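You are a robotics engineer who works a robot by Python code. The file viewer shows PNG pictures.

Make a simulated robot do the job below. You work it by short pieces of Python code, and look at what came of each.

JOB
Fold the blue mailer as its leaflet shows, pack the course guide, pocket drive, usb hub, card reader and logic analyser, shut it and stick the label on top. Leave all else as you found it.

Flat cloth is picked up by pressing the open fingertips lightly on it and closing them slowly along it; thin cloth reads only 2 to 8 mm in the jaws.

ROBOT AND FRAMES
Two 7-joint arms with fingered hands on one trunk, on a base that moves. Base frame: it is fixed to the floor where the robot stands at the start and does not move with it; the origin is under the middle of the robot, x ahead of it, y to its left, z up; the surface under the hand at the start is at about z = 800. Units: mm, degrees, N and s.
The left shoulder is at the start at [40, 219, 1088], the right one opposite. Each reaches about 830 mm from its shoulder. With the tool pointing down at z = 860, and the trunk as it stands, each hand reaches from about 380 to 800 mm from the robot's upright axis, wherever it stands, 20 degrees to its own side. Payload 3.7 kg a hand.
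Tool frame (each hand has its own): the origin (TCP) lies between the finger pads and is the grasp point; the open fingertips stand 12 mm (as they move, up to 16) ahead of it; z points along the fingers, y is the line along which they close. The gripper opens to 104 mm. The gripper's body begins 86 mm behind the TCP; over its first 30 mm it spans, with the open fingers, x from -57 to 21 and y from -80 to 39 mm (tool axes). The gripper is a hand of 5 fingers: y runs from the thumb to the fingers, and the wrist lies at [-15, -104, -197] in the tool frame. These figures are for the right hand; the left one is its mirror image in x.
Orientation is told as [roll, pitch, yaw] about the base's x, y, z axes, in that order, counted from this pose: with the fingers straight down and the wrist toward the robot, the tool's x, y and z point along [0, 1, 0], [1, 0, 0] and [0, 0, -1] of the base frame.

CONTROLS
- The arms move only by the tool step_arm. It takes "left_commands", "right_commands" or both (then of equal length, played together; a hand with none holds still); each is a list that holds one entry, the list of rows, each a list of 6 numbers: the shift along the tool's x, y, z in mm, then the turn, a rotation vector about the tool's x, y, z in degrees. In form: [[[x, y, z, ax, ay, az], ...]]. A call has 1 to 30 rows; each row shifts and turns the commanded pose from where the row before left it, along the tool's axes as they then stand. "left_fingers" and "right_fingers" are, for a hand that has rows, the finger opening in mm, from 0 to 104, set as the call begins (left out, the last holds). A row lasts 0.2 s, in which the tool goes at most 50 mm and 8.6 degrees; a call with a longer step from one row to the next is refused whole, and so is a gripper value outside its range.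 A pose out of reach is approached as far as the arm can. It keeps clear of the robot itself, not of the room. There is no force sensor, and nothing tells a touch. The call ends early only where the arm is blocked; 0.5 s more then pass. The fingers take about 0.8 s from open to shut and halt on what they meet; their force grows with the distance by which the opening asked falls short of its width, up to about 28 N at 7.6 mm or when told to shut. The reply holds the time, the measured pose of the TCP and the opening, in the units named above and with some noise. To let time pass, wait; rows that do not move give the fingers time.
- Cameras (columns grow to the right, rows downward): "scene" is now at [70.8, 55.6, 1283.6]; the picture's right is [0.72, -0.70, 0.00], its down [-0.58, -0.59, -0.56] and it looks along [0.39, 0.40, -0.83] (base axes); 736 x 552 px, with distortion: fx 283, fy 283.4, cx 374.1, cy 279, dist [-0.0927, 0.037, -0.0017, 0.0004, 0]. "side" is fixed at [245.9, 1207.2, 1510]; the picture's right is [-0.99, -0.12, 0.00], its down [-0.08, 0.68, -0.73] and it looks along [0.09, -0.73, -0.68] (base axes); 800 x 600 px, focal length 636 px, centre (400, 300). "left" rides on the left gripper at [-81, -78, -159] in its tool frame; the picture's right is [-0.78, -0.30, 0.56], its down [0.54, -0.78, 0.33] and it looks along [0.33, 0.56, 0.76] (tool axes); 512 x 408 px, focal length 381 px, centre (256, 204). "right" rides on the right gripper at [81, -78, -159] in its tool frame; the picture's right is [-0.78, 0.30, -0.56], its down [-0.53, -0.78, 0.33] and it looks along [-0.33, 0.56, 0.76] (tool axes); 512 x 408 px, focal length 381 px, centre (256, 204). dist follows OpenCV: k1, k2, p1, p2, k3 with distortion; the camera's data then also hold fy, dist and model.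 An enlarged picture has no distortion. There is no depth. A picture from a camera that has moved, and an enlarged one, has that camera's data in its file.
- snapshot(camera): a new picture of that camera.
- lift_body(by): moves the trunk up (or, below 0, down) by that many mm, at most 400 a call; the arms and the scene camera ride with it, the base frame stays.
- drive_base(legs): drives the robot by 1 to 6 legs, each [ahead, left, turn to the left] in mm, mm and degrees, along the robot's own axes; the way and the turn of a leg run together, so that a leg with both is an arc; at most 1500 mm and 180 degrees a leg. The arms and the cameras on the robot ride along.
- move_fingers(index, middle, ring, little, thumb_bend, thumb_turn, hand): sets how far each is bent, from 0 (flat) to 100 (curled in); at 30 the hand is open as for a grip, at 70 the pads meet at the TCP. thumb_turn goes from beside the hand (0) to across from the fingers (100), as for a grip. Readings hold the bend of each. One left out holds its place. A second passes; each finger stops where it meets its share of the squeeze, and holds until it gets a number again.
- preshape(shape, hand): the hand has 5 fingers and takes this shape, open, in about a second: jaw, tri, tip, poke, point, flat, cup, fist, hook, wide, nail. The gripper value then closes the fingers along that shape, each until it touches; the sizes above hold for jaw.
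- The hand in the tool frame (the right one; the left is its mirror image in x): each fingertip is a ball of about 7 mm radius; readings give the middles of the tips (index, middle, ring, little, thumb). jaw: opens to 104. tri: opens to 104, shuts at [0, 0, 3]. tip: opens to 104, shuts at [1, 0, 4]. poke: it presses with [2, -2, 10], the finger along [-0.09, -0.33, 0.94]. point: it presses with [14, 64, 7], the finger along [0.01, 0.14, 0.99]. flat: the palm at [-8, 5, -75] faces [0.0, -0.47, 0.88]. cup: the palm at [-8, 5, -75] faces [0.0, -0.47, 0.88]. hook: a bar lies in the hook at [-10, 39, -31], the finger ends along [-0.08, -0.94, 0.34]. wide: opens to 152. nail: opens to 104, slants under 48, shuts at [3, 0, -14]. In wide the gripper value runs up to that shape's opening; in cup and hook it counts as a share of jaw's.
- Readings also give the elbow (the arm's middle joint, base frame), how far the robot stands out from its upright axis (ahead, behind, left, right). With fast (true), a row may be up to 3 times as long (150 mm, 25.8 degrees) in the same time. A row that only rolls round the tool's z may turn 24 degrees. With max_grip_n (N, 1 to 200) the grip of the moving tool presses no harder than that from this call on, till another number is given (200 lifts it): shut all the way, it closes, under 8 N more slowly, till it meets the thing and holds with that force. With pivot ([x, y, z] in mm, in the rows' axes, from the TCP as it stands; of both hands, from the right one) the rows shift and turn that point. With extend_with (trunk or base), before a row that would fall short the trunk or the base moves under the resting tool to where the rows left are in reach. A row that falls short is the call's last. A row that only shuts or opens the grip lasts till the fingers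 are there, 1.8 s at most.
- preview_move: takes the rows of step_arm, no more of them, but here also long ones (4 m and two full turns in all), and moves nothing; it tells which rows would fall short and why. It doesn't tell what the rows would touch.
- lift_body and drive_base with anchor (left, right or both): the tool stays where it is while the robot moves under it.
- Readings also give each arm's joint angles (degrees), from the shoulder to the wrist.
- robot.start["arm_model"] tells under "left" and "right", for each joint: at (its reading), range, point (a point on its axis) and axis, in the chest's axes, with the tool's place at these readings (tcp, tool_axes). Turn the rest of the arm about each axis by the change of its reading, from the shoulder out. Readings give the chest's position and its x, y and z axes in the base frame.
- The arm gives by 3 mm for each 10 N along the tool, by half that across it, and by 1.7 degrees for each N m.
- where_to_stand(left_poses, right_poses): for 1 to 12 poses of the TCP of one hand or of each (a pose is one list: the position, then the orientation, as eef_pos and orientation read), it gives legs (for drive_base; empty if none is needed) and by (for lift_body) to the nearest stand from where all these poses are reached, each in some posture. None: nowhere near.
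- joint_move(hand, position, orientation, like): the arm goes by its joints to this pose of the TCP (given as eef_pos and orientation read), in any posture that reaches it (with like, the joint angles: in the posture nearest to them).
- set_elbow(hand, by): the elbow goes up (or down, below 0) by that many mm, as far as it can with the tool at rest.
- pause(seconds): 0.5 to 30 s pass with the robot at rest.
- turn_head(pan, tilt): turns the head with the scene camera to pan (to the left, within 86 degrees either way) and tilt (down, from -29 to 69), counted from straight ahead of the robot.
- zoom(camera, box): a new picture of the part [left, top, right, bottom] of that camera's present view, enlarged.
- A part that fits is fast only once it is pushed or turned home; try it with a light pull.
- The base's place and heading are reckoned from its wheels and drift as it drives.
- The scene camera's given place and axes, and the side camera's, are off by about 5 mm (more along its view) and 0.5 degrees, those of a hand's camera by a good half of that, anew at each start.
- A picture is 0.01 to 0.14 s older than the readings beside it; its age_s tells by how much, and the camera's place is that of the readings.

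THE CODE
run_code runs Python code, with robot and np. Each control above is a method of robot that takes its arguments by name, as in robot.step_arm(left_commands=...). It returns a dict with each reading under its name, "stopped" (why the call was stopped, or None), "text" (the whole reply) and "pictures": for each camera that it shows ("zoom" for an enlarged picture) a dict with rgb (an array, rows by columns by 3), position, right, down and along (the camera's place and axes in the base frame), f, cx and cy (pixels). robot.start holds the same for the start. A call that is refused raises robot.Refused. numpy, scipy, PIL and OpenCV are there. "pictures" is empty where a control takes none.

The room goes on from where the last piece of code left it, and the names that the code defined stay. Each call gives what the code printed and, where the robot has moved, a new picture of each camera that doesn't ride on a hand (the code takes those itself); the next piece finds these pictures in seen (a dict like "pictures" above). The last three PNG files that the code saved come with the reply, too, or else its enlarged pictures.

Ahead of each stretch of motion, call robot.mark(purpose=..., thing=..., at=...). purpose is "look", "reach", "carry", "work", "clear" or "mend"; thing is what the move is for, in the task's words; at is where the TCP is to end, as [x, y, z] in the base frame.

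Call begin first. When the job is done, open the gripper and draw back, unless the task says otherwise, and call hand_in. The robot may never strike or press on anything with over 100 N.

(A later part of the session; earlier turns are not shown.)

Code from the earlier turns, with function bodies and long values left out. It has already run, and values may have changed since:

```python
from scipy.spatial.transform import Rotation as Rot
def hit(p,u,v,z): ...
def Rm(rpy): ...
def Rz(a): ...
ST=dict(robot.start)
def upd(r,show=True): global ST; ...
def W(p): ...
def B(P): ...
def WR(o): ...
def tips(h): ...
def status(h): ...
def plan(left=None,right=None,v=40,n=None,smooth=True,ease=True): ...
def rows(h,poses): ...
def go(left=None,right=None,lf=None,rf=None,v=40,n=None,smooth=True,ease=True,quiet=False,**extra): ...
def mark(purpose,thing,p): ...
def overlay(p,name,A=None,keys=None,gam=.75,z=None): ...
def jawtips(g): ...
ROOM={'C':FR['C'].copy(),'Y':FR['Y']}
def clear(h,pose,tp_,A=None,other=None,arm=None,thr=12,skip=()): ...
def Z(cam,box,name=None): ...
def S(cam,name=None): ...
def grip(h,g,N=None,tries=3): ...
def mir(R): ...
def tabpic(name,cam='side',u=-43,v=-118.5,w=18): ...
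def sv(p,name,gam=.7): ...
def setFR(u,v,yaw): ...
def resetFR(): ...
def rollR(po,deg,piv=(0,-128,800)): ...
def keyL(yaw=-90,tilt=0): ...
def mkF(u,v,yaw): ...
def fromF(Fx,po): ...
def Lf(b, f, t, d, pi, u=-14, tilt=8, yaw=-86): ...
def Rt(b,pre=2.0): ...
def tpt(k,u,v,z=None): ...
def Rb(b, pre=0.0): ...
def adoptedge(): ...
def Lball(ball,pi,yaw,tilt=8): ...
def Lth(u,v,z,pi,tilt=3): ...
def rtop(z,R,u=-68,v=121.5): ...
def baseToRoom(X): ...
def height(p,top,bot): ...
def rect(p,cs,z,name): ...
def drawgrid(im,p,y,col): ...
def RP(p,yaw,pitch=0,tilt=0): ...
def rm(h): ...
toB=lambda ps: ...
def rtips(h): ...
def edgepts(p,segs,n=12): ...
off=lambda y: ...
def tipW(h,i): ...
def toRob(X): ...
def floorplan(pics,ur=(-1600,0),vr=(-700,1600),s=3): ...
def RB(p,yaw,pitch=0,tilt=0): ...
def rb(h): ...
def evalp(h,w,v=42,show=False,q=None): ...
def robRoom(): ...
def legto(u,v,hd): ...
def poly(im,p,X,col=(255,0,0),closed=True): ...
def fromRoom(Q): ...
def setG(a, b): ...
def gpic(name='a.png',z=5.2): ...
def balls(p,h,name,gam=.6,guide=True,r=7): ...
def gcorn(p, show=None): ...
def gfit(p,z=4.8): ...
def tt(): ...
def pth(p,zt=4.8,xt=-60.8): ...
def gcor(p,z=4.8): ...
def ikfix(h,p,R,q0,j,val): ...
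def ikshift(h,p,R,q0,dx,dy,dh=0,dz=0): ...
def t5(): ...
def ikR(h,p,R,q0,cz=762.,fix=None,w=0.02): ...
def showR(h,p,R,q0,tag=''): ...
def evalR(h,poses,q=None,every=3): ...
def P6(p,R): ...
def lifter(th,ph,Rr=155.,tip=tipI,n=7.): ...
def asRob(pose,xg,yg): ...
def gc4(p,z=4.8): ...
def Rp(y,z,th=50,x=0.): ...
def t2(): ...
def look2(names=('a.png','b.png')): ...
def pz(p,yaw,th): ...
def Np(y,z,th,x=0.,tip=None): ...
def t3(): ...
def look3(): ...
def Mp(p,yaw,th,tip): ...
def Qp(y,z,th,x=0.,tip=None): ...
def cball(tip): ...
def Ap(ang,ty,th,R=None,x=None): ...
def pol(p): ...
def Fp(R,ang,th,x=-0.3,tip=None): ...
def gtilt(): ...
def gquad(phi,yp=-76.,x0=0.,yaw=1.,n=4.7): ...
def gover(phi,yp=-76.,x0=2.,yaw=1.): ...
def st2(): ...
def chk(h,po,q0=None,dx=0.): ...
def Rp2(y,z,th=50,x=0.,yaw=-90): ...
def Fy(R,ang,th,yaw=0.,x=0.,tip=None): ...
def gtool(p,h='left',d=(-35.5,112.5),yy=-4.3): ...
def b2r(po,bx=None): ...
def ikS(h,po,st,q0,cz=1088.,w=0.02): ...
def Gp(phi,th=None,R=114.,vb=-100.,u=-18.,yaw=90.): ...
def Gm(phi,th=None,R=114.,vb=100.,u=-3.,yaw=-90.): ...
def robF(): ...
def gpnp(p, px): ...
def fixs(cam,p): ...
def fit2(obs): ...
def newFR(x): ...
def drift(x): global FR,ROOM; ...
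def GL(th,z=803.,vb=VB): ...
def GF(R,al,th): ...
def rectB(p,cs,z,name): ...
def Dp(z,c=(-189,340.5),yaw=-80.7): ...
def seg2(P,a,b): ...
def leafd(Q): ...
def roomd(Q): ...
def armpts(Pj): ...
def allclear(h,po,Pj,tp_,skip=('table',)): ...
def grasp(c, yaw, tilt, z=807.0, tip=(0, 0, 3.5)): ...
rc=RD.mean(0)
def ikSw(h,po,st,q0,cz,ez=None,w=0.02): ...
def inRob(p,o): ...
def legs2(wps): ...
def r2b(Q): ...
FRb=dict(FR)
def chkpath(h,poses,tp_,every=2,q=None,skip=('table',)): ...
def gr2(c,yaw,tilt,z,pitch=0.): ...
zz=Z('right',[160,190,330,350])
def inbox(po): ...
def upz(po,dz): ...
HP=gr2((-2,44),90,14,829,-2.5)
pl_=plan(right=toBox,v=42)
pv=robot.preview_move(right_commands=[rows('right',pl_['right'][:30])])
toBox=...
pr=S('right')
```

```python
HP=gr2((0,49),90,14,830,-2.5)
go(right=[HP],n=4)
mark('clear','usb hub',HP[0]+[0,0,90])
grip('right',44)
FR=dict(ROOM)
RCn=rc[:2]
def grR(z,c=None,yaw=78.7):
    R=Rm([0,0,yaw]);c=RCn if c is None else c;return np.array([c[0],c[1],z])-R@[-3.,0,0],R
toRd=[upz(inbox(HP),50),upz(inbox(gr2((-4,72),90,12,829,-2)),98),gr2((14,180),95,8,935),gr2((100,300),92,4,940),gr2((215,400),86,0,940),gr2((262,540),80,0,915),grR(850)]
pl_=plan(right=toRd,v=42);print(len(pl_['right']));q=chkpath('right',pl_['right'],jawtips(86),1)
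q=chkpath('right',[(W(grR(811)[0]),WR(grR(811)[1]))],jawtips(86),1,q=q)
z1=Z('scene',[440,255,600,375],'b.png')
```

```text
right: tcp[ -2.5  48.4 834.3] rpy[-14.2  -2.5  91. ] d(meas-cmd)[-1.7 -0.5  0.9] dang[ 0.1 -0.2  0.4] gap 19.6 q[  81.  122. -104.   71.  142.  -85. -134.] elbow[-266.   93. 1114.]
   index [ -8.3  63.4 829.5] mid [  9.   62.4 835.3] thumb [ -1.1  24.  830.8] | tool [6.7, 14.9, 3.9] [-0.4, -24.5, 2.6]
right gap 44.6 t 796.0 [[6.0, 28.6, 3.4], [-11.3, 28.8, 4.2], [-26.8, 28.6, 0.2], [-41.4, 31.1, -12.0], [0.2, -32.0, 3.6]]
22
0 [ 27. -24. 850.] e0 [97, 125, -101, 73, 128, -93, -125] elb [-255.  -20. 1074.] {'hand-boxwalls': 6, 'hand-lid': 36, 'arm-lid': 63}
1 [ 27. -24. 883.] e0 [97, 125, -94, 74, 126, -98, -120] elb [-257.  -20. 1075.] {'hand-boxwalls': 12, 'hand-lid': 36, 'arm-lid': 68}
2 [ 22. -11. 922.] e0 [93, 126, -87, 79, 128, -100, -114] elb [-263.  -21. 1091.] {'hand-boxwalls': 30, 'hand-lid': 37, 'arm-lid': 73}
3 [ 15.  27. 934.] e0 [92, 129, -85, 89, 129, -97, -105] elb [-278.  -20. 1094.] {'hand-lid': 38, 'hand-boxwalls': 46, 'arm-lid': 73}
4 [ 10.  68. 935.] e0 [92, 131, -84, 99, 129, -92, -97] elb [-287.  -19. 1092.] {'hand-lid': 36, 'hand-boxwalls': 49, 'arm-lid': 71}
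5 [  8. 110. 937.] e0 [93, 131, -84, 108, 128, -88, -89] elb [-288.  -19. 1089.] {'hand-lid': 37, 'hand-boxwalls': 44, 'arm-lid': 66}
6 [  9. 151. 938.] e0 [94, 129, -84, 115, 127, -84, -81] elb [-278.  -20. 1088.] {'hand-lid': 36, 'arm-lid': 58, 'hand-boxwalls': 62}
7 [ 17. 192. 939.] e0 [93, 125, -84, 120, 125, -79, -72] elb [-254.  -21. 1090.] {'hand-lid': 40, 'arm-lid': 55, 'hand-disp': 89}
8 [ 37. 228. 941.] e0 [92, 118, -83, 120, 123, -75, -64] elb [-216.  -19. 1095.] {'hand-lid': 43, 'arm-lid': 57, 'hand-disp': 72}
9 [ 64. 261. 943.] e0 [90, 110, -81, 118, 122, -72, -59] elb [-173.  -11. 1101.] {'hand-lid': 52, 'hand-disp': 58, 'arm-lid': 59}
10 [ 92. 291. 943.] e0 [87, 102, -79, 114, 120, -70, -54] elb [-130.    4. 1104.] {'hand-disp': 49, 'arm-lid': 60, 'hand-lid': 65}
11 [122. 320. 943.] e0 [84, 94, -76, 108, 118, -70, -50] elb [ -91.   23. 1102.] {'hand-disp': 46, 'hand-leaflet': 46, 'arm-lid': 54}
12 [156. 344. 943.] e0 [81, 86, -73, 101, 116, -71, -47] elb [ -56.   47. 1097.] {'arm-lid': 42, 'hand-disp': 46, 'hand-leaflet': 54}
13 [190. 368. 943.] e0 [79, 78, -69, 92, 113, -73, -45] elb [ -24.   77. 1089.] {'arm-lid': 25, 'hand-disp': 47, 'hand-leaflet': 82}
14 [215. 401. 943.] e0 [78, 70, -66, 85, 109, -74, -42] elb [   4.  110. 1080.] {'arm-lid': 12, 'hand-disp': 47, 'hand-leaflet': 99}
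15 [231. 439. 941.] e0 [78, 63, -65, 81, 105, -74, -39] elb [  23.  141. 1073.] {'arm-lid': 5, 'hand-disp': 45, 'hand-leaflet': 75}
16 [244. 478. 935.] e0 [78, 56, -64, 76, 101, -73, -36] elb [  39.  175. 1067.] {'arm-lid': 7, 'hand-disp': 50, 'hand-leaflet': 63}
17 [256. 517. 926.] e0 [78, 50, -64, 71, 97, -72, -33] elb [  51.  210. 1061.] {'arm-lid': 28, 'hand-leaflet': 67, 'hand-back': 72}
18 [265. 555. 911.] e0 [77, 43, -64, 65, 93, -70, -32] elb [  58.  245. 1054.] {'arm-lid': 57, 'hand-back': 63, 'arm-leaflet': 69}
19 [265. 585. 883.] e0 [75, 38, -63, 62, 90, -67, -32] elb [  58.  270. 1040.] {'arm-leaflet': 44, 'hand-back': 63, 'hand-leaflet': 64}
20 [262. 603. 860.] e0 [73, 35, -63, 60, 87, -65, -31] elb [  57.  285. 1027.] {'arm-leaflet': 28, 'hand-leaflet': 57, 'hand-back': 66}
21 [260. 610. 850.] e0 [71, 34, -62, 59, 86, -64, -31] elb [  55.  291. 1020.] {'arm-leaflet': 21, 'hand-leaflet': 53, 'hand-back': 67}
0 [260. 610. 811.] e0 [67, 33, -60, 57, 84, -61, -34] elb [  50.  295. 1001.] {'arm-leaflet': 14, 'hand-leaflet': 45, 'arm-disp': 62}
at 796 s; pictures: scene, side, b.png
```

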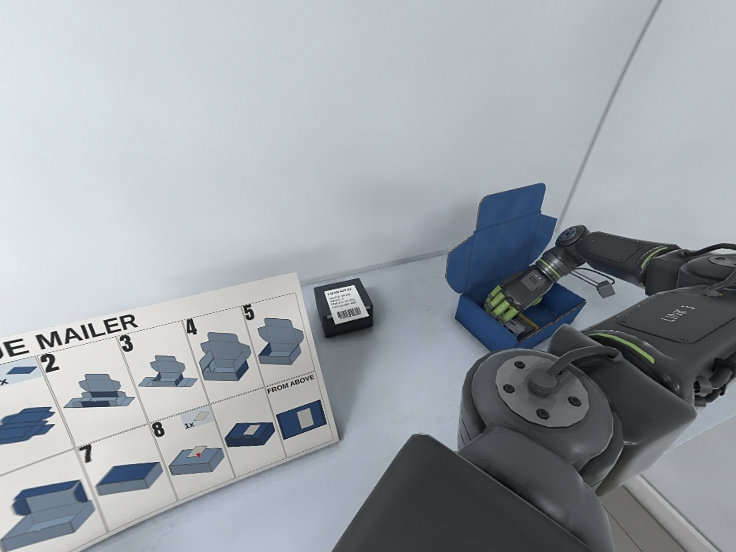

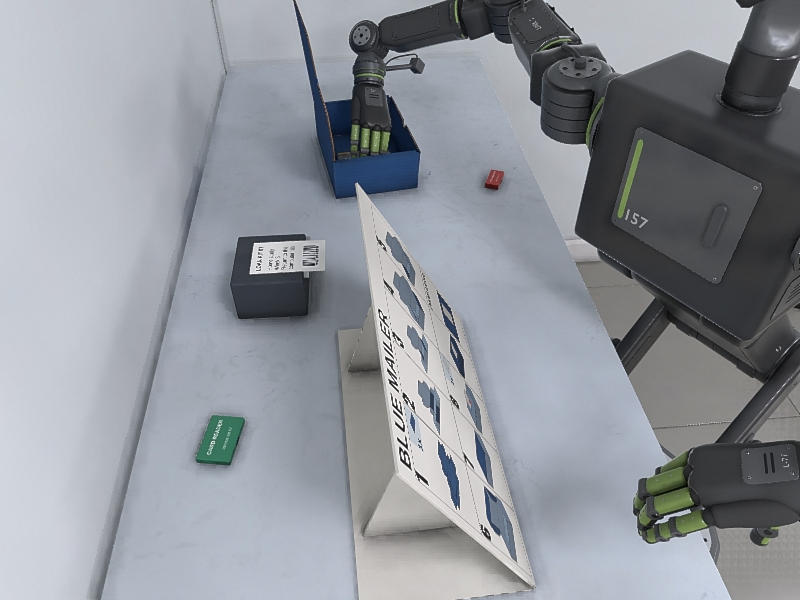

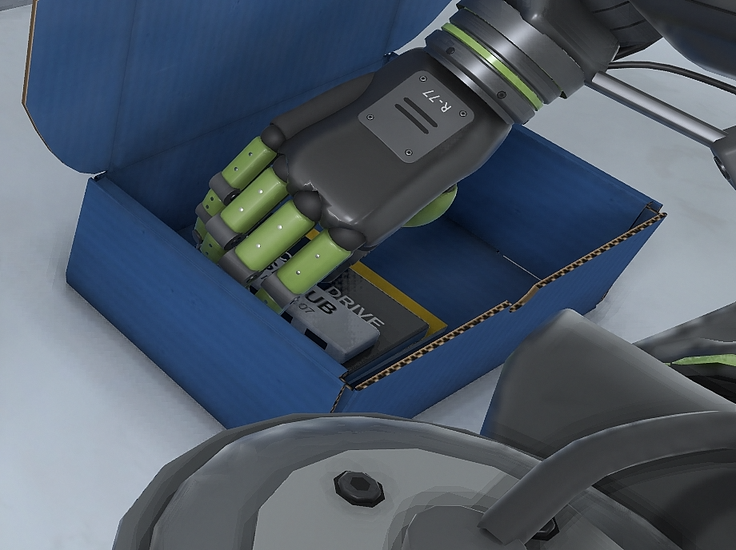

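```python
def grR(z,c=None,yaw=78.7,tilt=-4.):
    R=Rm([0,0,yaw])@Rot.from_rotvec([0,-np.radians(tilt),0]).as_matrix();c=RCn if c is None else c;return np.array([c[0],c[1],z])-R@[-3.,0,3.8],R
toRd=[upz(inbox(gr2((0,39),90,14,830,-2.5)),45),upz(inbox(gr2((-4,66),90,12,829,-2)),100),gr2((14,180),95,8,937),gr2((100,300),92,4,942),gr2((215,402),86,0,945),gr2((264,540),80,-3,918),grR(866)]
q=chkpath('right',[(W(grR(z)[0]),WR(grR(z)[1])) for z in(866,807.5)],jawtips(86),1,q=q)
mark('reach','card reader',grR(807.5)[0])
go(right=toRd,rf=88,v=40)
pr=S('right');sv(pr,'a.png');zs=Z('side',[170,130,430,325],'b.png');z1=Z('scene',[220,170,440,335],'c.png')
```

```text
0 [260. 610. 870.] e0 [73, 32, -58, 54, 87, -70, -33] elb [  57.  302. 1027.] {'arm-leaflet': 21, 'hand-back': 61, 'hand-leaflet': 70}
1 [260. 610. 812.] e0 [67, 30, -57, 51, 86, -65, -37] elb [  49.  307. 1000.] {'arm-leaflet': 10, 'hand-leaflet': 59, 'arm-disp': 60}
right: tcp[258.4 607.2 866. ] rpy[ 4.2  0.2 78.9] d(meas-cmd)[-2.1 -3.3 -4. ] dang[-0.2  0.2  0.2] gap 89.3 q[ 70.  32. -52.  57.  84. -72. -33.] elbow[  55.  301. 1015.]
   index [262.5 658.8 862.4] mid [278.4 656.  860.8] thumb [247.9 555.6 863.7] | tool [5.6, 51.5, 3.8] [0.2, -52.6, 2.5]
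at 802 s; pictures: scene, side, a.png, b.png, c.png
```

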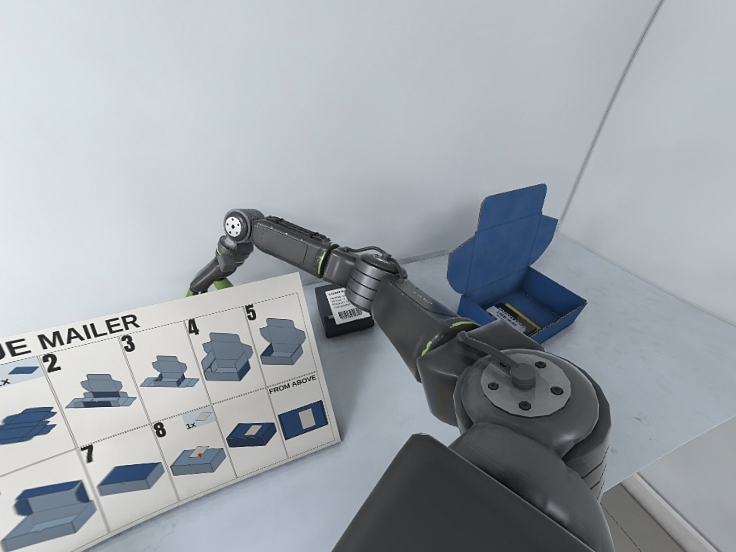

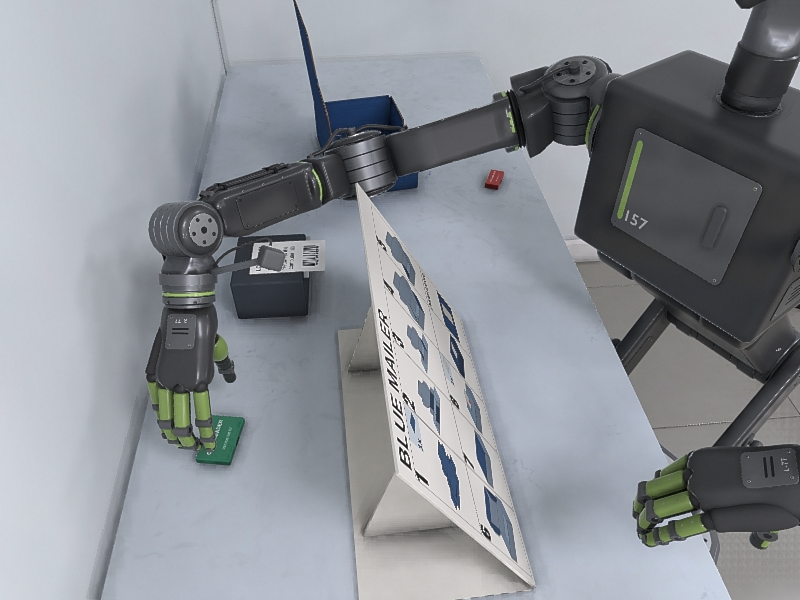

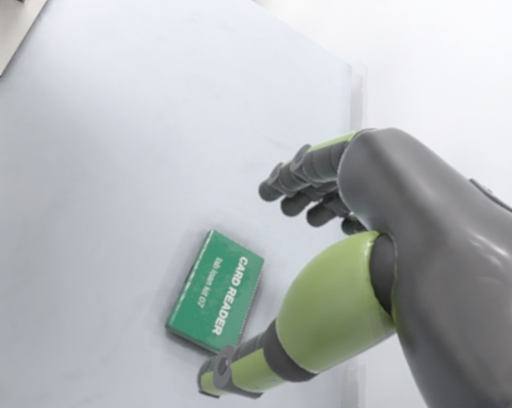

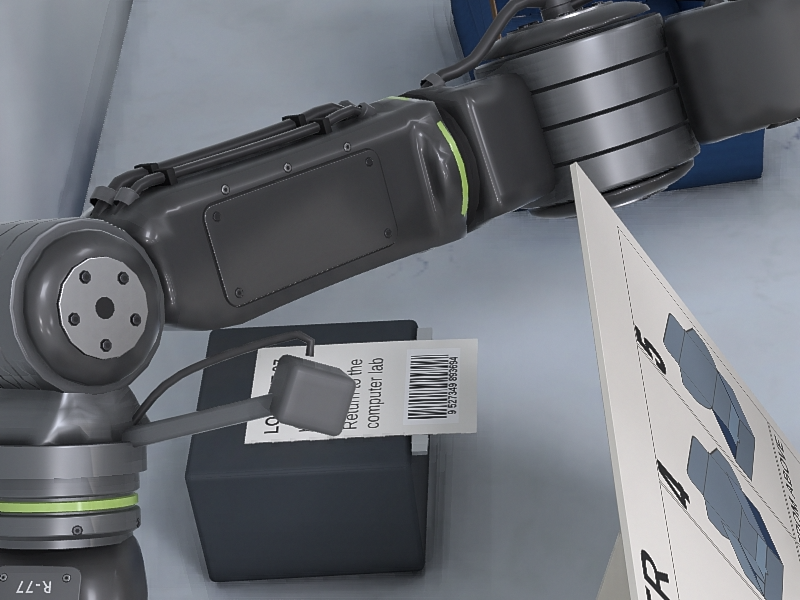

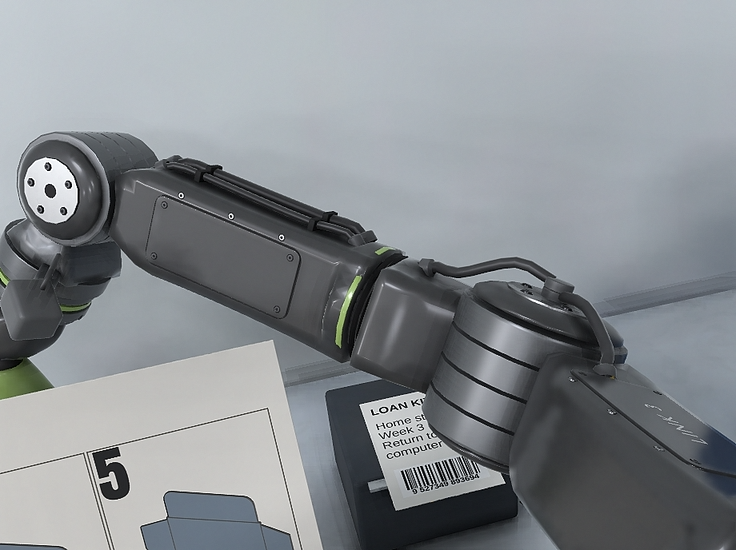

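```python
a=B(hit(pr,213,229,809.5));b=B(hit(pr,264,260,809.5));c_=B(hit(pr,167,326,809.5));print(a,b,c_,np.linalg.norm(a-b),np.linalg.norm(a-c_),np.degrees(np.arctan2(*(a-c_)[[1,0]])))
cc=(b+c_)/2;print(cc,rc)
RCn=((cc+rc)/2)[:2]+[0.5,1.0]
go(right=[grR(810)],n=7);print(tips('right'))
pr=S('right');sv(pr,'a.png');zs=Z('side',[155,370,275,470]);balls(zs,'right','b.png',guide=False)
```

```text
[250.7 647.8 809.5] [292.6 638.6 809.5] [235.8 580.1 809.5] 42.91336657849391 69.2884979454902 77.56742127890148
[264.2 609.4 809.5] [263.1 609.9 809.5]
right: tcp[261.9 609.3 813.2] rpy[ 4.2  0.2 78.9] d(meas-cmd)[ 0.5 -1.8 -0.8] dang[-0.2  0.2  0.2] gap 89.3 q[ 65.  30. -52.  52.  83. -67. -37.] elbow[ 46. 311. 994.]
   index [266.1 661.  809.6] mid [282.  658.2 808. ] thumb [251.4 557.8 810.9] | tool [5.6, 51.5, 3.8] [0.2, -52.6, 2.5]
[[266.1 661.  809.6]
 [282.  658.2 808. ]
 [298.2 655.4 810. ]
 [313.4 649.2 824.7]
 [251.4 557.8 810.9]]
at 803 s; pictures: scene, side, a.png, b.png
```

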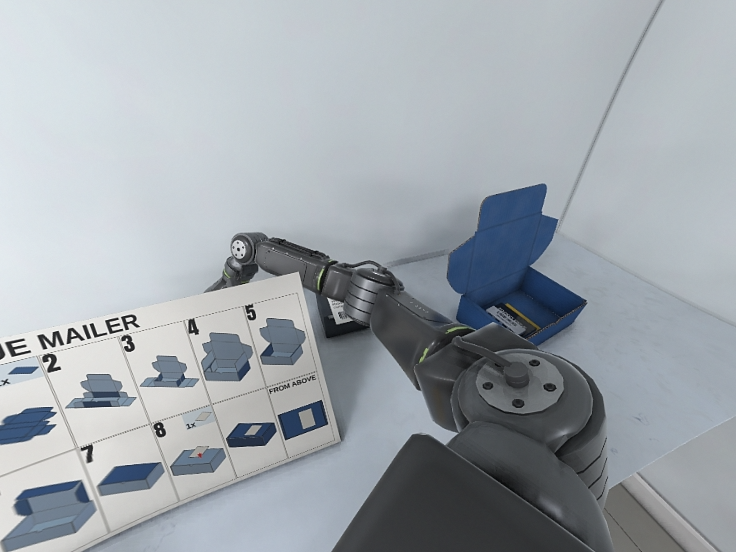

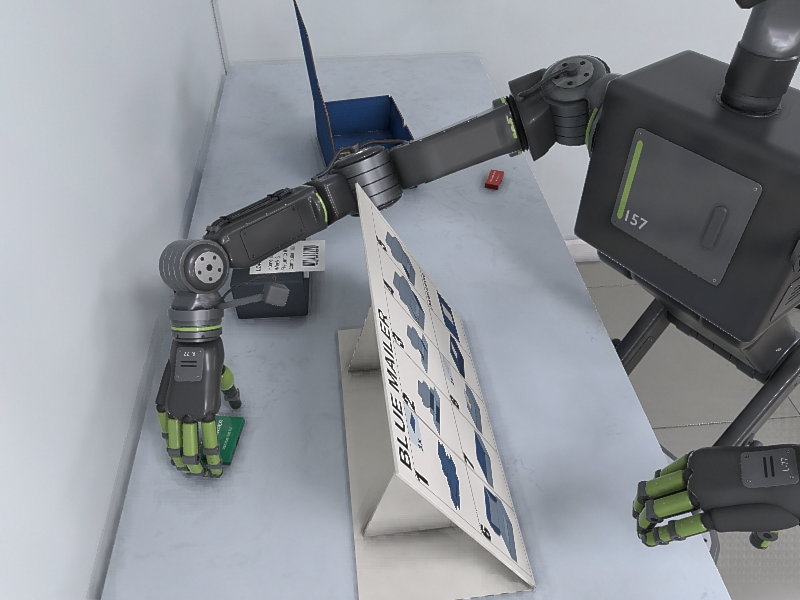

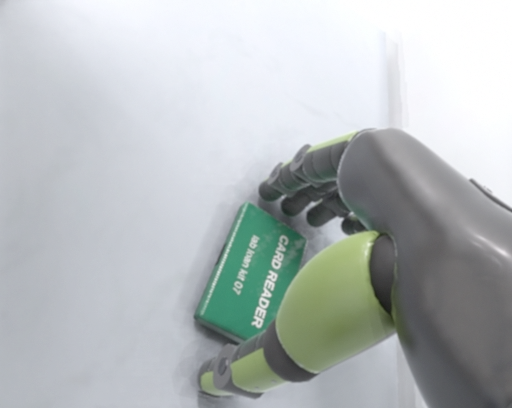

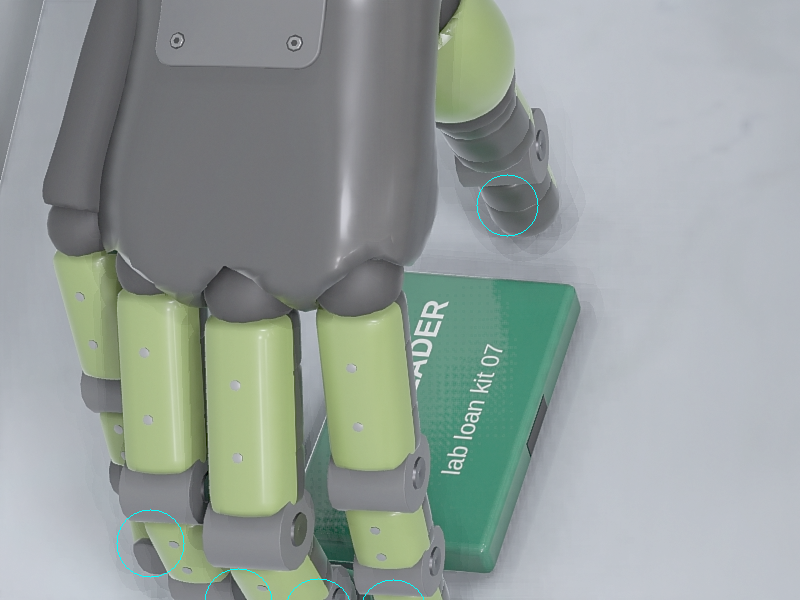

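```python
def grR(z,c=None,yaw=78.4,tilt=-2.5,pitch=-1.3):
    R=Rm([0,0,yaw])@Rot.from_rotvec([0,-np.radians(tilt),0]).as_matrix()@Rot.from_rotvec([np.radians(pitch),0,0]).as_matrix();c=RCn if c is None else c;return np.array([c[0],c[1],z])-R@[-3.,0,3.8],R
go(right=[grR(808.3)],n=2);print(tips('right'))
r=grip('right',0,N=14);status('right');print(tips('right'))
if ST['right_finger_gap']>69:
    r=upd(robot.pause(seconds=0.6));print(ST['right_finger_gap'],tips('right'))
pr=S('right');sv(pr,'a.png');zs=Z('side',[155,370,275,470],'b.png')
```

```text
right: tcp[259.6 608.3 812.1] rpy[ 2.8 -1.3 78.4] d(meas-cmd)[-1.8 -2.8 -0.1] dang[0.1 0.3 0.1] gap 89.6 q[ 64.  32. -52.  56.  82. -65. -36.] elbow[ 44. 301. 989.]
   index [264.3 660.  809.7] mid [280.2 656.9 808.8] thumb [248.7 556.9 808.4] | tool [5.6, 51.5, 3.8] [0.2, -52.6, 2.5]
[[264.3 660.  809.7]
 [280.2 656.9 808.8]
 [296.3 654.1 810.9]
 [311.  647.5 825.9]
 [248.7 556.9 808.4]]
right gap 75.9 t 804.9 [[5.9, 43.7, 3.8], [-10.6, 44.0, 3.4], [-26.9, 41.8, 0.1], [-41.5, 37.0, -11.0], [-0.3, -46.1, 3.3]]
right: tcp[259.7 607.9 812.4] rpy[ 2.8 -1.2 78.3] d(meas-cmd)[-1.7 -3.2  0.2] dang[-0.   0.3 -0. ] gap 75.9 q[ 64.  32. -52.  56.  82. -65. -36.] elbow[ 46. 299. 990.]
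   index [262.6 652.  809.8] mid [278.8 648.9 809.4] thumb [250.5 562.8 808.1] | tool [5.9, 43.7, 3.8] [-0.3, -46.1, 3.3]
[[262.6 652.  809.8]
 [278.8 648.9 809.4]
 [294.4 643.4 811.9]
 [308.2 635.4 822.1]
 [250.5 562.8 808.1]]
67.5 [[261.3 648.8 809.7]
 [277.8 643.9 809.5]
 [294.1 640.8 812.3]
 [309.2 639.8 822.7]
 [250.  564.7 808.5]]
at 806 s; pictures: scene, side, a.png, b.png
```

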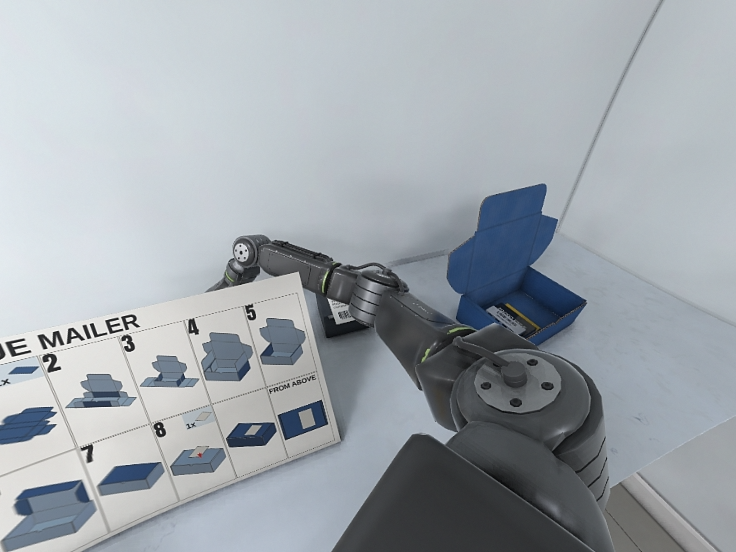

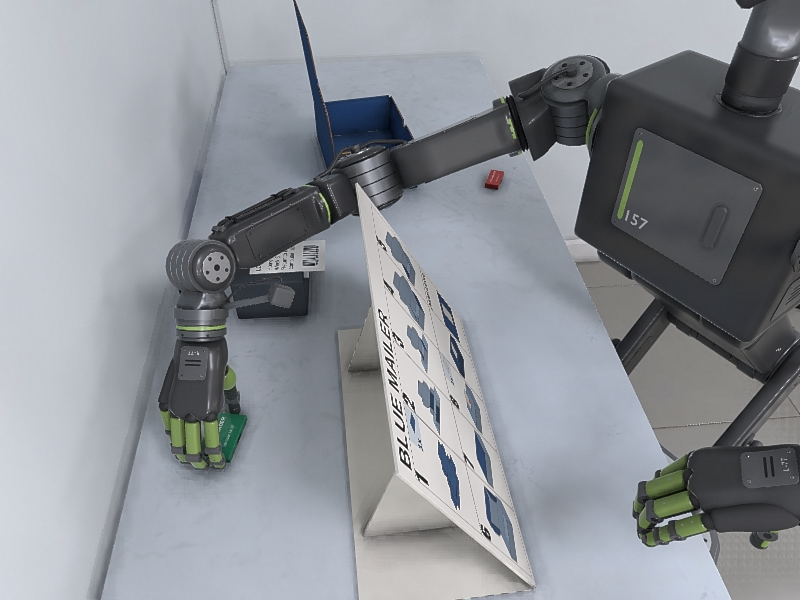

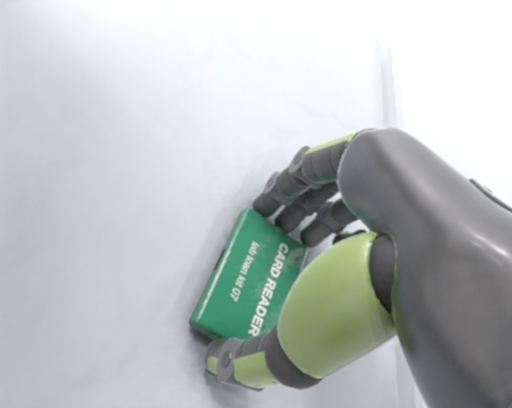

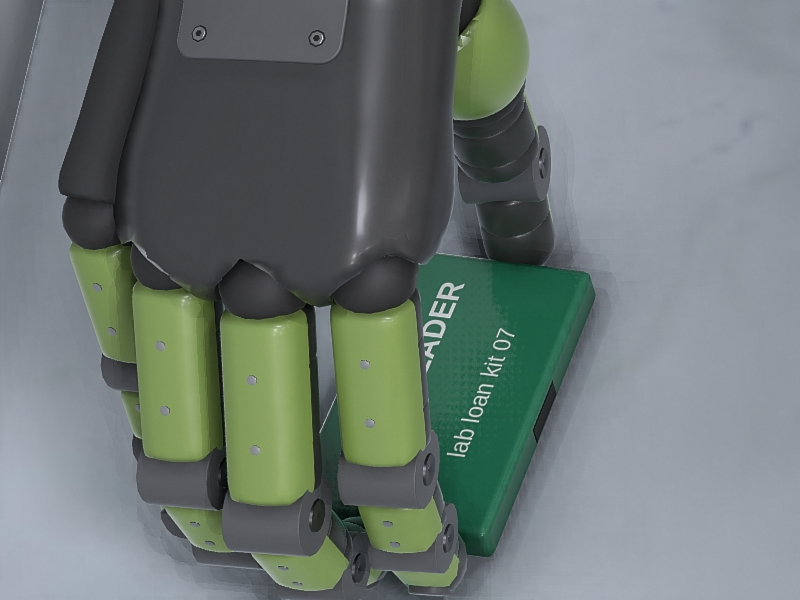

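```python
mark('carry','card reader',[40,-130,815])
go(right=[grR(830)],n=4);print(ST['right_fingertips'])
pr=S('right');sv(pr,'a.png');zs=Z('side',[155,360,275,460],'b.png');zz=Z('right',[170,180,350,400]);balls(zz,'right','c.png',guide=False)
```

```text
right: tcp[259.9 610.3 831.9] rpy[ 2.8 -1.3 78.3] d(meas-cmd)[-1.4 -0.8 -2. ] dang[ 0.1  0.3 -0. ] gap 64.1 q[ 66.  33. -53.  57.  84. -66. -34.] elbow[ 47. 299. 999.]
   index [261.5 650.5 829.2] mid [278.1 645.5 828.9] thumb [250.9 570.3 828. ] | tool [6.4, 39.6, 3.9] [0.6, -41.1, 3.0]
[[6.4, 39.6, 3.9], [-10.8, 38.1, 3.3], [-27.7, 37.2, -0.1], [-42.4, 40.0, -12.2], [0.6, -41.1, 3.0]]
at 807 s; pictures: scene, side, a.png, b.png, c.png
```

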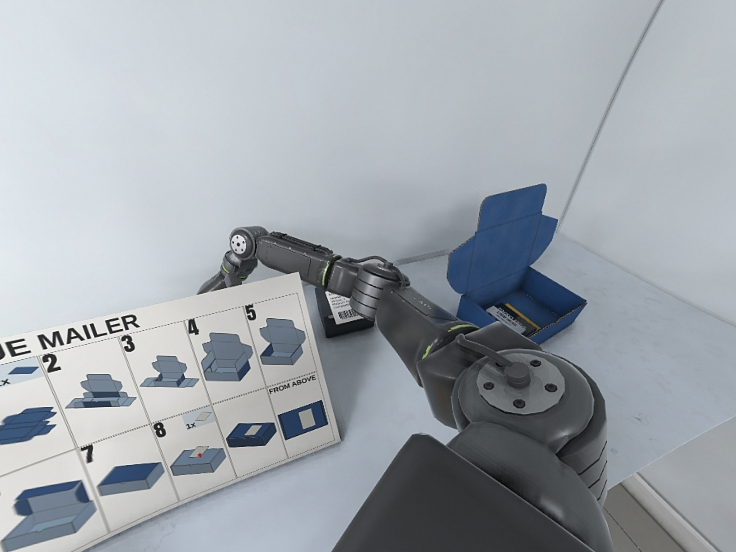

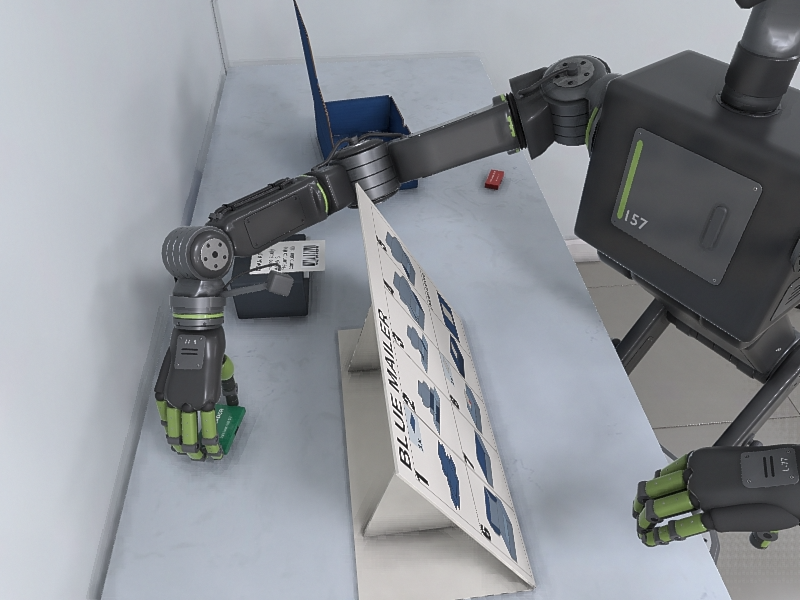

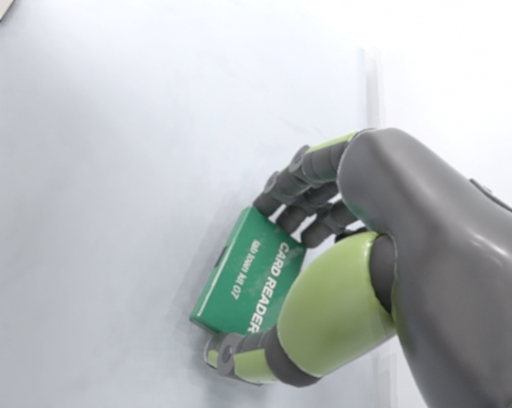

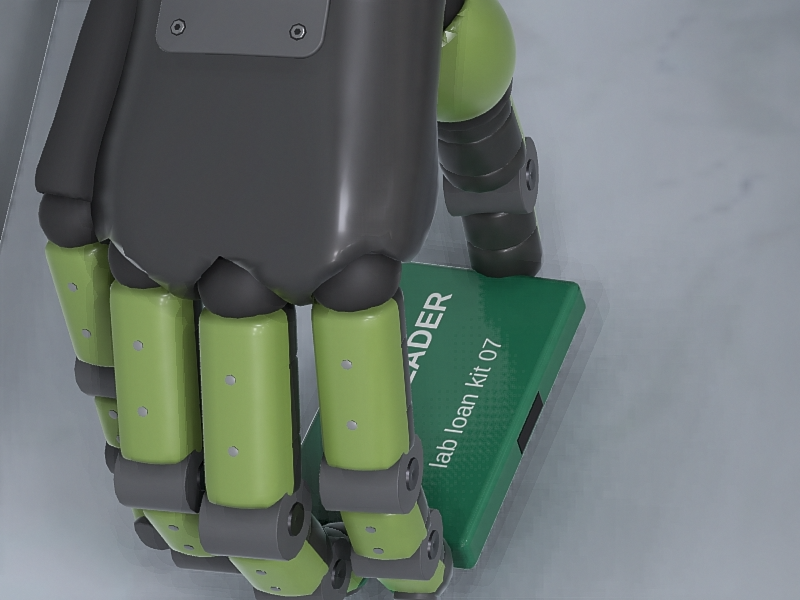

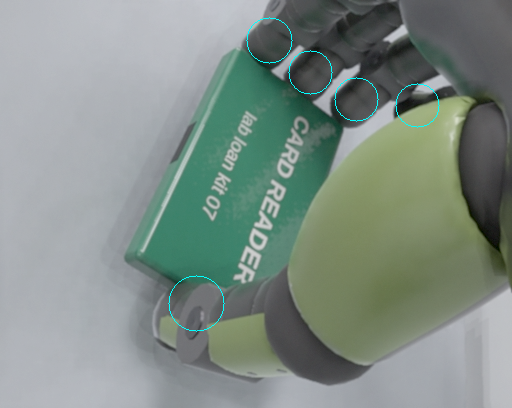

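```python
def RdP(z,c=(-8,-57),yaw=2.): return grR(z,c,yaw)
FR=FRb;print(clear('right',RdP(811.5),jawtips(80),thr=14));FR=dict(ROOM)
toBox=[grR(880,(265,596),79),grR(925,(262,530),81),grR(945,(213,402),86),grR(942,(100,300),90),grR(937,(12,180),92),inbox(RdP(928,(-14,60),68)),inbox(RdP(915,(-10,-40),15)),inbox(RdP(880)),inbox(RdP(838))]
pl_=plan(right=toBox,v=40);print(len(pl_['right']));q=chkpath('right',pl_['right'],jawtips(66),2)
pv=robot.preview_move(right_commands=[rows('right',pl_['right'][:30])]);print(pv['text'][:400])
```

```text
{'floor:thumbtip': 1, 'floor:middletip': 2, 'floor:indextip': 2, 'table:thumbtip': 4, 'table:middletip': 5, 'table:indextip': 5, 'floor:ringtip': 5, 'floor:thumb': 7, 'table:ringtip': 8, 'iR:little': 8, 'floor:middle': 9, 'sR:little': 9, 'table:thumb': 10, 'floor:index': 10, 'F:thumb': 11, 'table:middle': 12, 'floor:ring': 12, 'sR:palm': 12, 'iR:palm': 12, 'table:index': 13, 'eBR:little': 13}
32
0 [262. 609. 849.] e0 [68, 33, -53, 58, 83, -68, -33] elb [  54.  295. 1006.] {'arm-leaflet': 21, 'hand-leaflet': 61, 'hand-back': 62}
2 [263. 573. 907.] e0 [72, 39, -53, 63, 88, -74, -32] elb [  60.  266. 1032.] {'arm-leaflet': 53, 'hand-back': 62, 'arm-back': 73}
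4 [252. 503. 936.] e0 [73, 50, -53, 72, 95, -78, -35] elb [  49.  205. 1046.] {'arm-lid': 22, 'hand-back': 73, 'hand-leaflet': 74}
6 [224. 431. 948.] e0 [70, 63, -52, 81, 103, -79, -38] elb [  22.  140. 1056.] {'arm-lid': 0, 'hand-disp': 50, 'hand-leaflet': 88}
8 [181. 367. 948.] e0 [63, 77, -49, 92, 112, -78, -43] elb [ -23.   79. 1071.] {'arm-lid': 15, 'hand-disp': 51, 'hand-leaflet': 75}
10 [119. 320. 947.] e0 [56, 94, -50, 105, 124, -70, -49] elb [ -87.   27. 1114.] {'hand-disp': 49, 'hand-leaflet': 52, 'arm-lid': 54}
12 [ 64. 264. 945.] e0 [68, 109, -66, 113, 131, -70, -60] elb [-158.   -2. 1139.] {'hand-lid': 50, 'arm-lid': 56, 'hand-disp': 56}
14 [ 17. 203. 942.] e0 [84, 121, -79, 115, 131, -79, -67] elb [-227.  -17. 1118.] {'hand-lid': 28, 'arm-lid': 33, 'hand-disp': 83}
16 [  3. 127. 939.] e0 [89, 128, -83, 108, 130, -88, -75] elb [-268.  -18. 1103.] {'hand-lid': 22, 'arm-lid': 45, 'hand-boxwalls': 55}
18 [  4.  49. 936.] e0 [89, 129, -84, 93, 129, -94, -83] elb [-277.  -17. 1104.] {'hand-lid': 27, 'hand-boxwalls': 52, 'arm-lid': 64}
20 [ 10. -21. 931.] e0 [90, 128, -85, 78, 128, -97, -87] elb [-268.  -18. 1102.] {'hand-lid': 28, 'hand-boxwalls': 46, 'arm-lid': 84}
22 [ 15. -54. 929.] e0 [94, 129, -85, 73, 123, -94, -79] elb [-275.  -17. 1087.] {'hand-lid': 25, 'hand-boxwalls': 50, 'arm-lid': 109}
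24 [ 20. -79. 926.] e0 [99, 131, -84, 72, 118, -90, -69] elb [-283.  -15. 1072.] {'hand-lid': 24, 'hand-boxwalls': 45, 'arm-lid': 130}
26 [ 26. -99. 922.] e0 [103, 133, -83, 73, 111, -85, -58] elb [-293.  -12. 1058.] {'hand-lid': 24, 'hand-boxwalls': 40, 'arm-lid': 146}
28 [  32. -121.  907.] e0 [106, 135, -85, 75, 104, -78, -47] elb [-301.   -9. 1042.] {'hand-lid': 24, 'hand-boxwalls': 30, 'arm-lid': 153}
30 [  34. -127.  854.] e0 [111, 138, -93, 76, 99, -70, -44] elb [-309.   -2. 1018.] {'hand-boxwalls': 13, 'hand-lid': 25, 'arm-boxwalls': 120}
31 [  34. -127.  842.] e0 [112, 138, -95, 76, 100, -69, -44] elb [-309.   -1. 1014.] {'hand-boxwalls': 12, 'hand-lid': 25, 'arm-boxwalls': 108}
every row is in reach
right fingertips at the last pose, as now bent (base frame): [[516.0, 1.0, 877.0], [521.0, -15.0, 877.0], [527.0, -32.0, 880.0], [536.0, -45.0, 891.0], [444.0, -35.0, 877.0]]
at 807 s; pictures: scene, side
```

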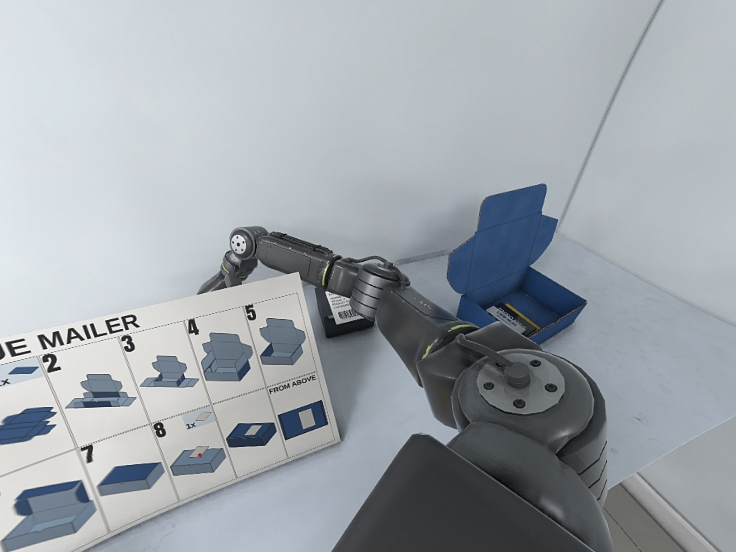

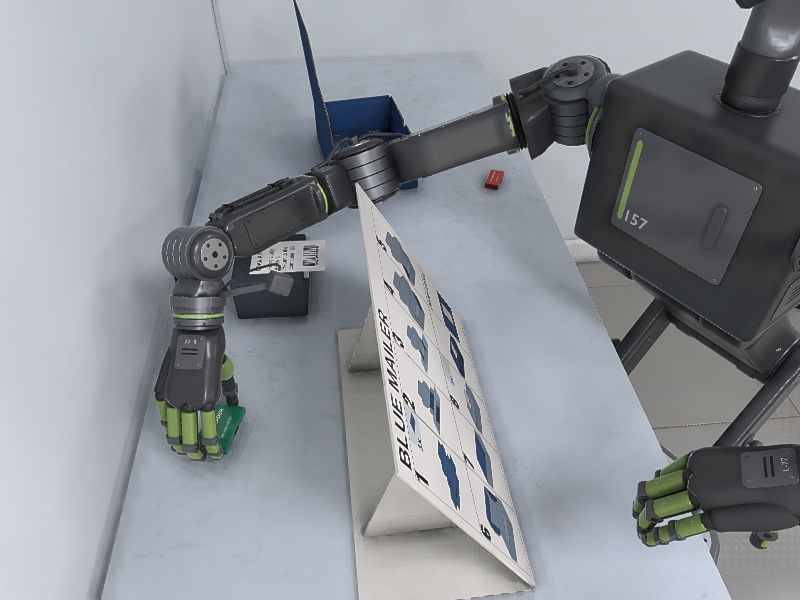

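```python
mark('carry','card reader',inbox(RdP(811.5))[0])
toBox[4]=grR(937,(5,180),92)
go(right=toBox,n=30);print(ST['right_fingertips'])
FR=dict(FRb);status('right')
pr=S('right');overlay(pr,'a.png');z1=Z('scene',[440,255,600,375],'b.png');zs=Z('side',[300,60,440,190],'c.png')
```

```text
right: tcp[  35.2 -127.4  841.7] rpy[ 2.8 -1.2 10.2] d(meas-cmd)[ 1.4 -0.7 -0.2] dang[0.3 0.1 0.3] gap 64.7 q[  82.  133. -104.   75.  135.  -48.  -57.] elbow[-300.  -12. 1121.]
   index [  73.  -113.8  838.9] mid [  75.  -131.3  837.3] thumb [  -4.9 -134.1  837.4] | tool [6.4, 39.6, 3.9] [0.3, -40.7, 3.5]
[[6.4, 39.6, 3.9], [-11.2, 38.4, 4.7], [-28.5, 33.0, -0.4], [-42.8, 40.8, -11.6], [0.3, -40.7, 3.5]]
right: tcp[ -6.9 -55.1 841.7] rpy[ 2.8 -1.2  2.2] d(meas-cmd)[ 1.3 -0.9 -0.2] dang[0.3 0.1 0.3] gap 64.7 q[  82.  133. -104.   75.  135.  -48.  -57.] elbow[-323.  106. 1121.]
   index [ 32.5 -47.  838.9] mid [ 32.  -64.6 837.3] thumb [-47.5 -56.2 837.4] | tool [6.4, 39.6, 3.9] [0.3, -40.7, 3.5]
at 814 s; pictures: scene, side, a.png, b.png, c.png
```

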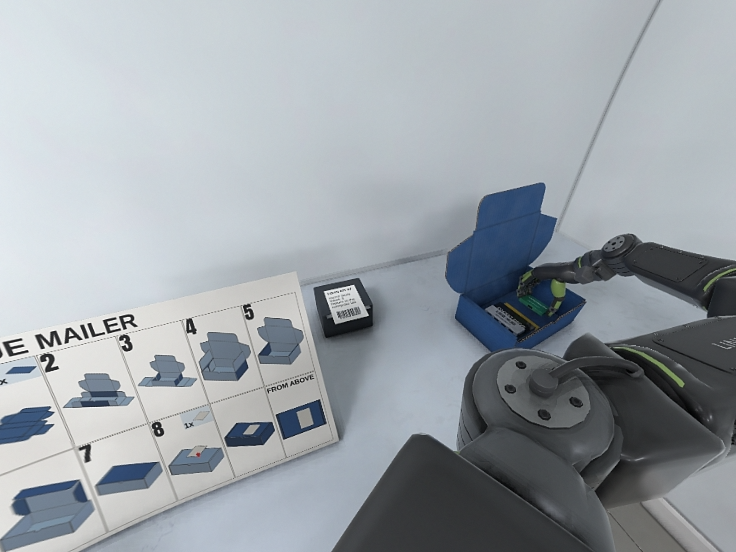

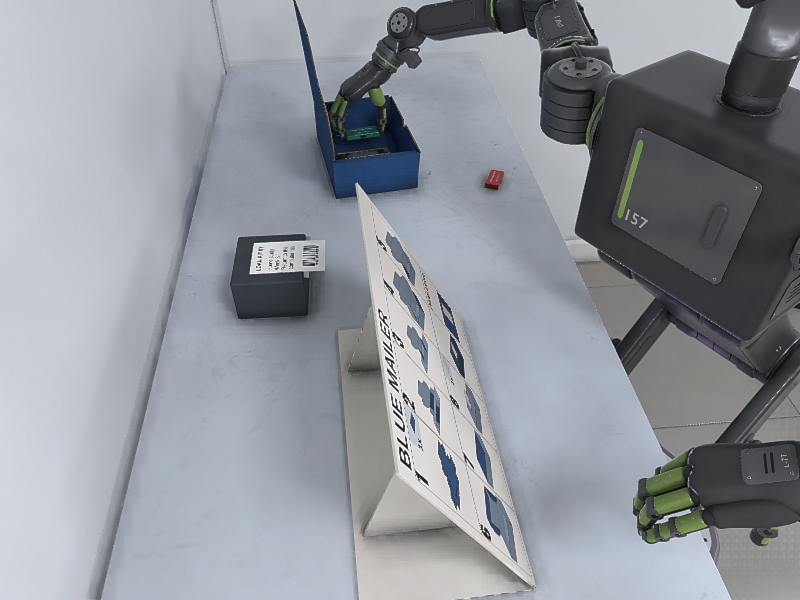

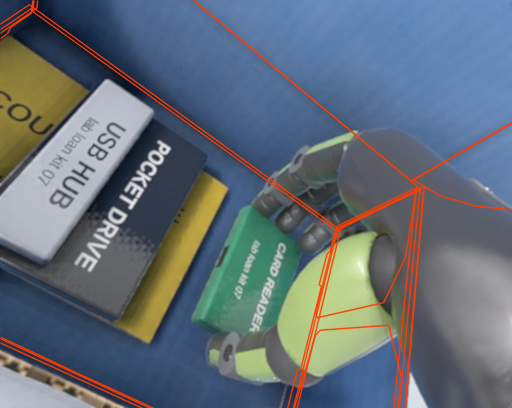

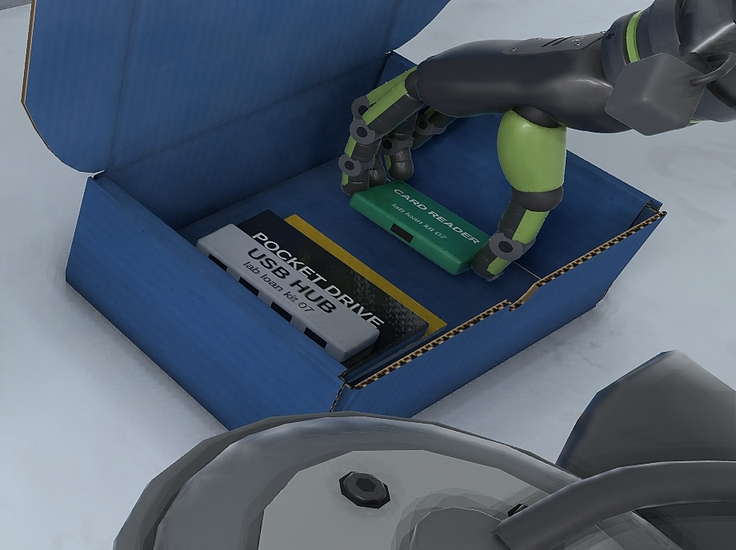

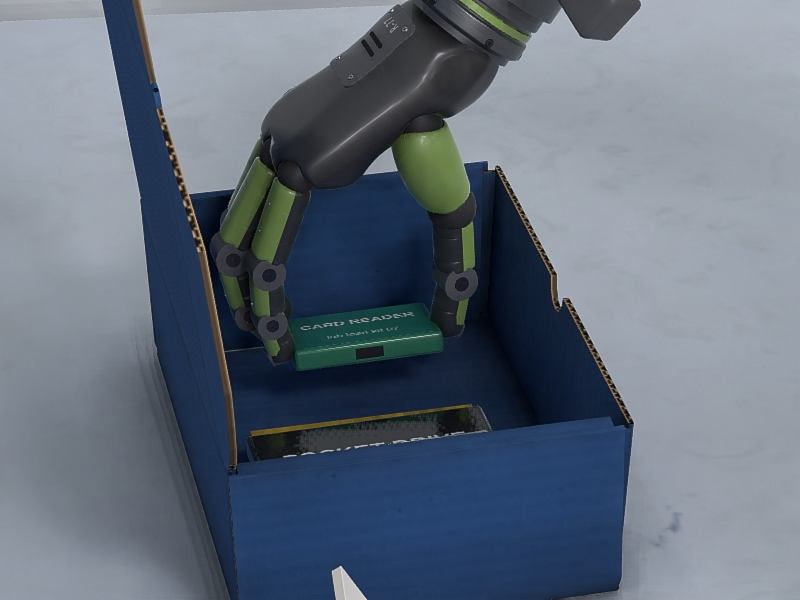

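```python
print('guide end',B(hit(pr,228,190,807.7)),B(hit(pr,151,343,807.7)),'reader left edge',B(hit(pr,247,207,838)),B(hit(pr,194,318,838)))
print('drive right edge',B(hit(pr,207,156,818)),B(hit(pr,115,318,818)),'hub',[B(hit(pr,*c,828)).round(0).tolist() for c in((107,79),(153,110),(47,262))])
c=(-6,-58.5)
go(right=[RdP(812,c)],n=4)
mark('clear','card reader',RdP(900,c)[0])
grip('right',82)
pr=S('right');sv(pr,'a.png')
```

```text
guide end [ 48.  -31.6 807.7] [-55.4 -31.1 807.7] reader left edge [ 23.3 -38.1 838. ] [-44.2 -36.3 838. ]
drive right edge [ 52.7  -7.6 818. ] [-55.2  -8.4 818. ] hub [[48.0, 61.0, 828.0], [49.0, 33.0, 828.0], [-50.0, 29.0, 828.0]]
right: tcp[ -6.  -55.6 820.9] rpy[ 2.6 -1.5  2.1] d(meas-cmd)[0.2 0.  5. ] dang[ 0.1 -0.2  0.2] gap 64.7 q[  86.  132. -109.   73.  136.  -46.  -60.] elbow[-321.  105. 1107.]
   index [ 33.4 -47.6 818.3] mid [ 32.9 -65.2 816.7] thumb [-46.7 -55.8 816.9] | tool [6.4, 39.6, 3.9] [1.2, -40.8, 3.0]
right gap 82.6 t 816.0 [[5.6, 47.9, 4.5], [-11.1, 47.2, 3.9], [-27.2, 48.7, 0.3], [-41.8, 45.2, -12.6], [1.2, -48.6, 3.1]]
at 816 s; pictures: scene, side, a.png
```

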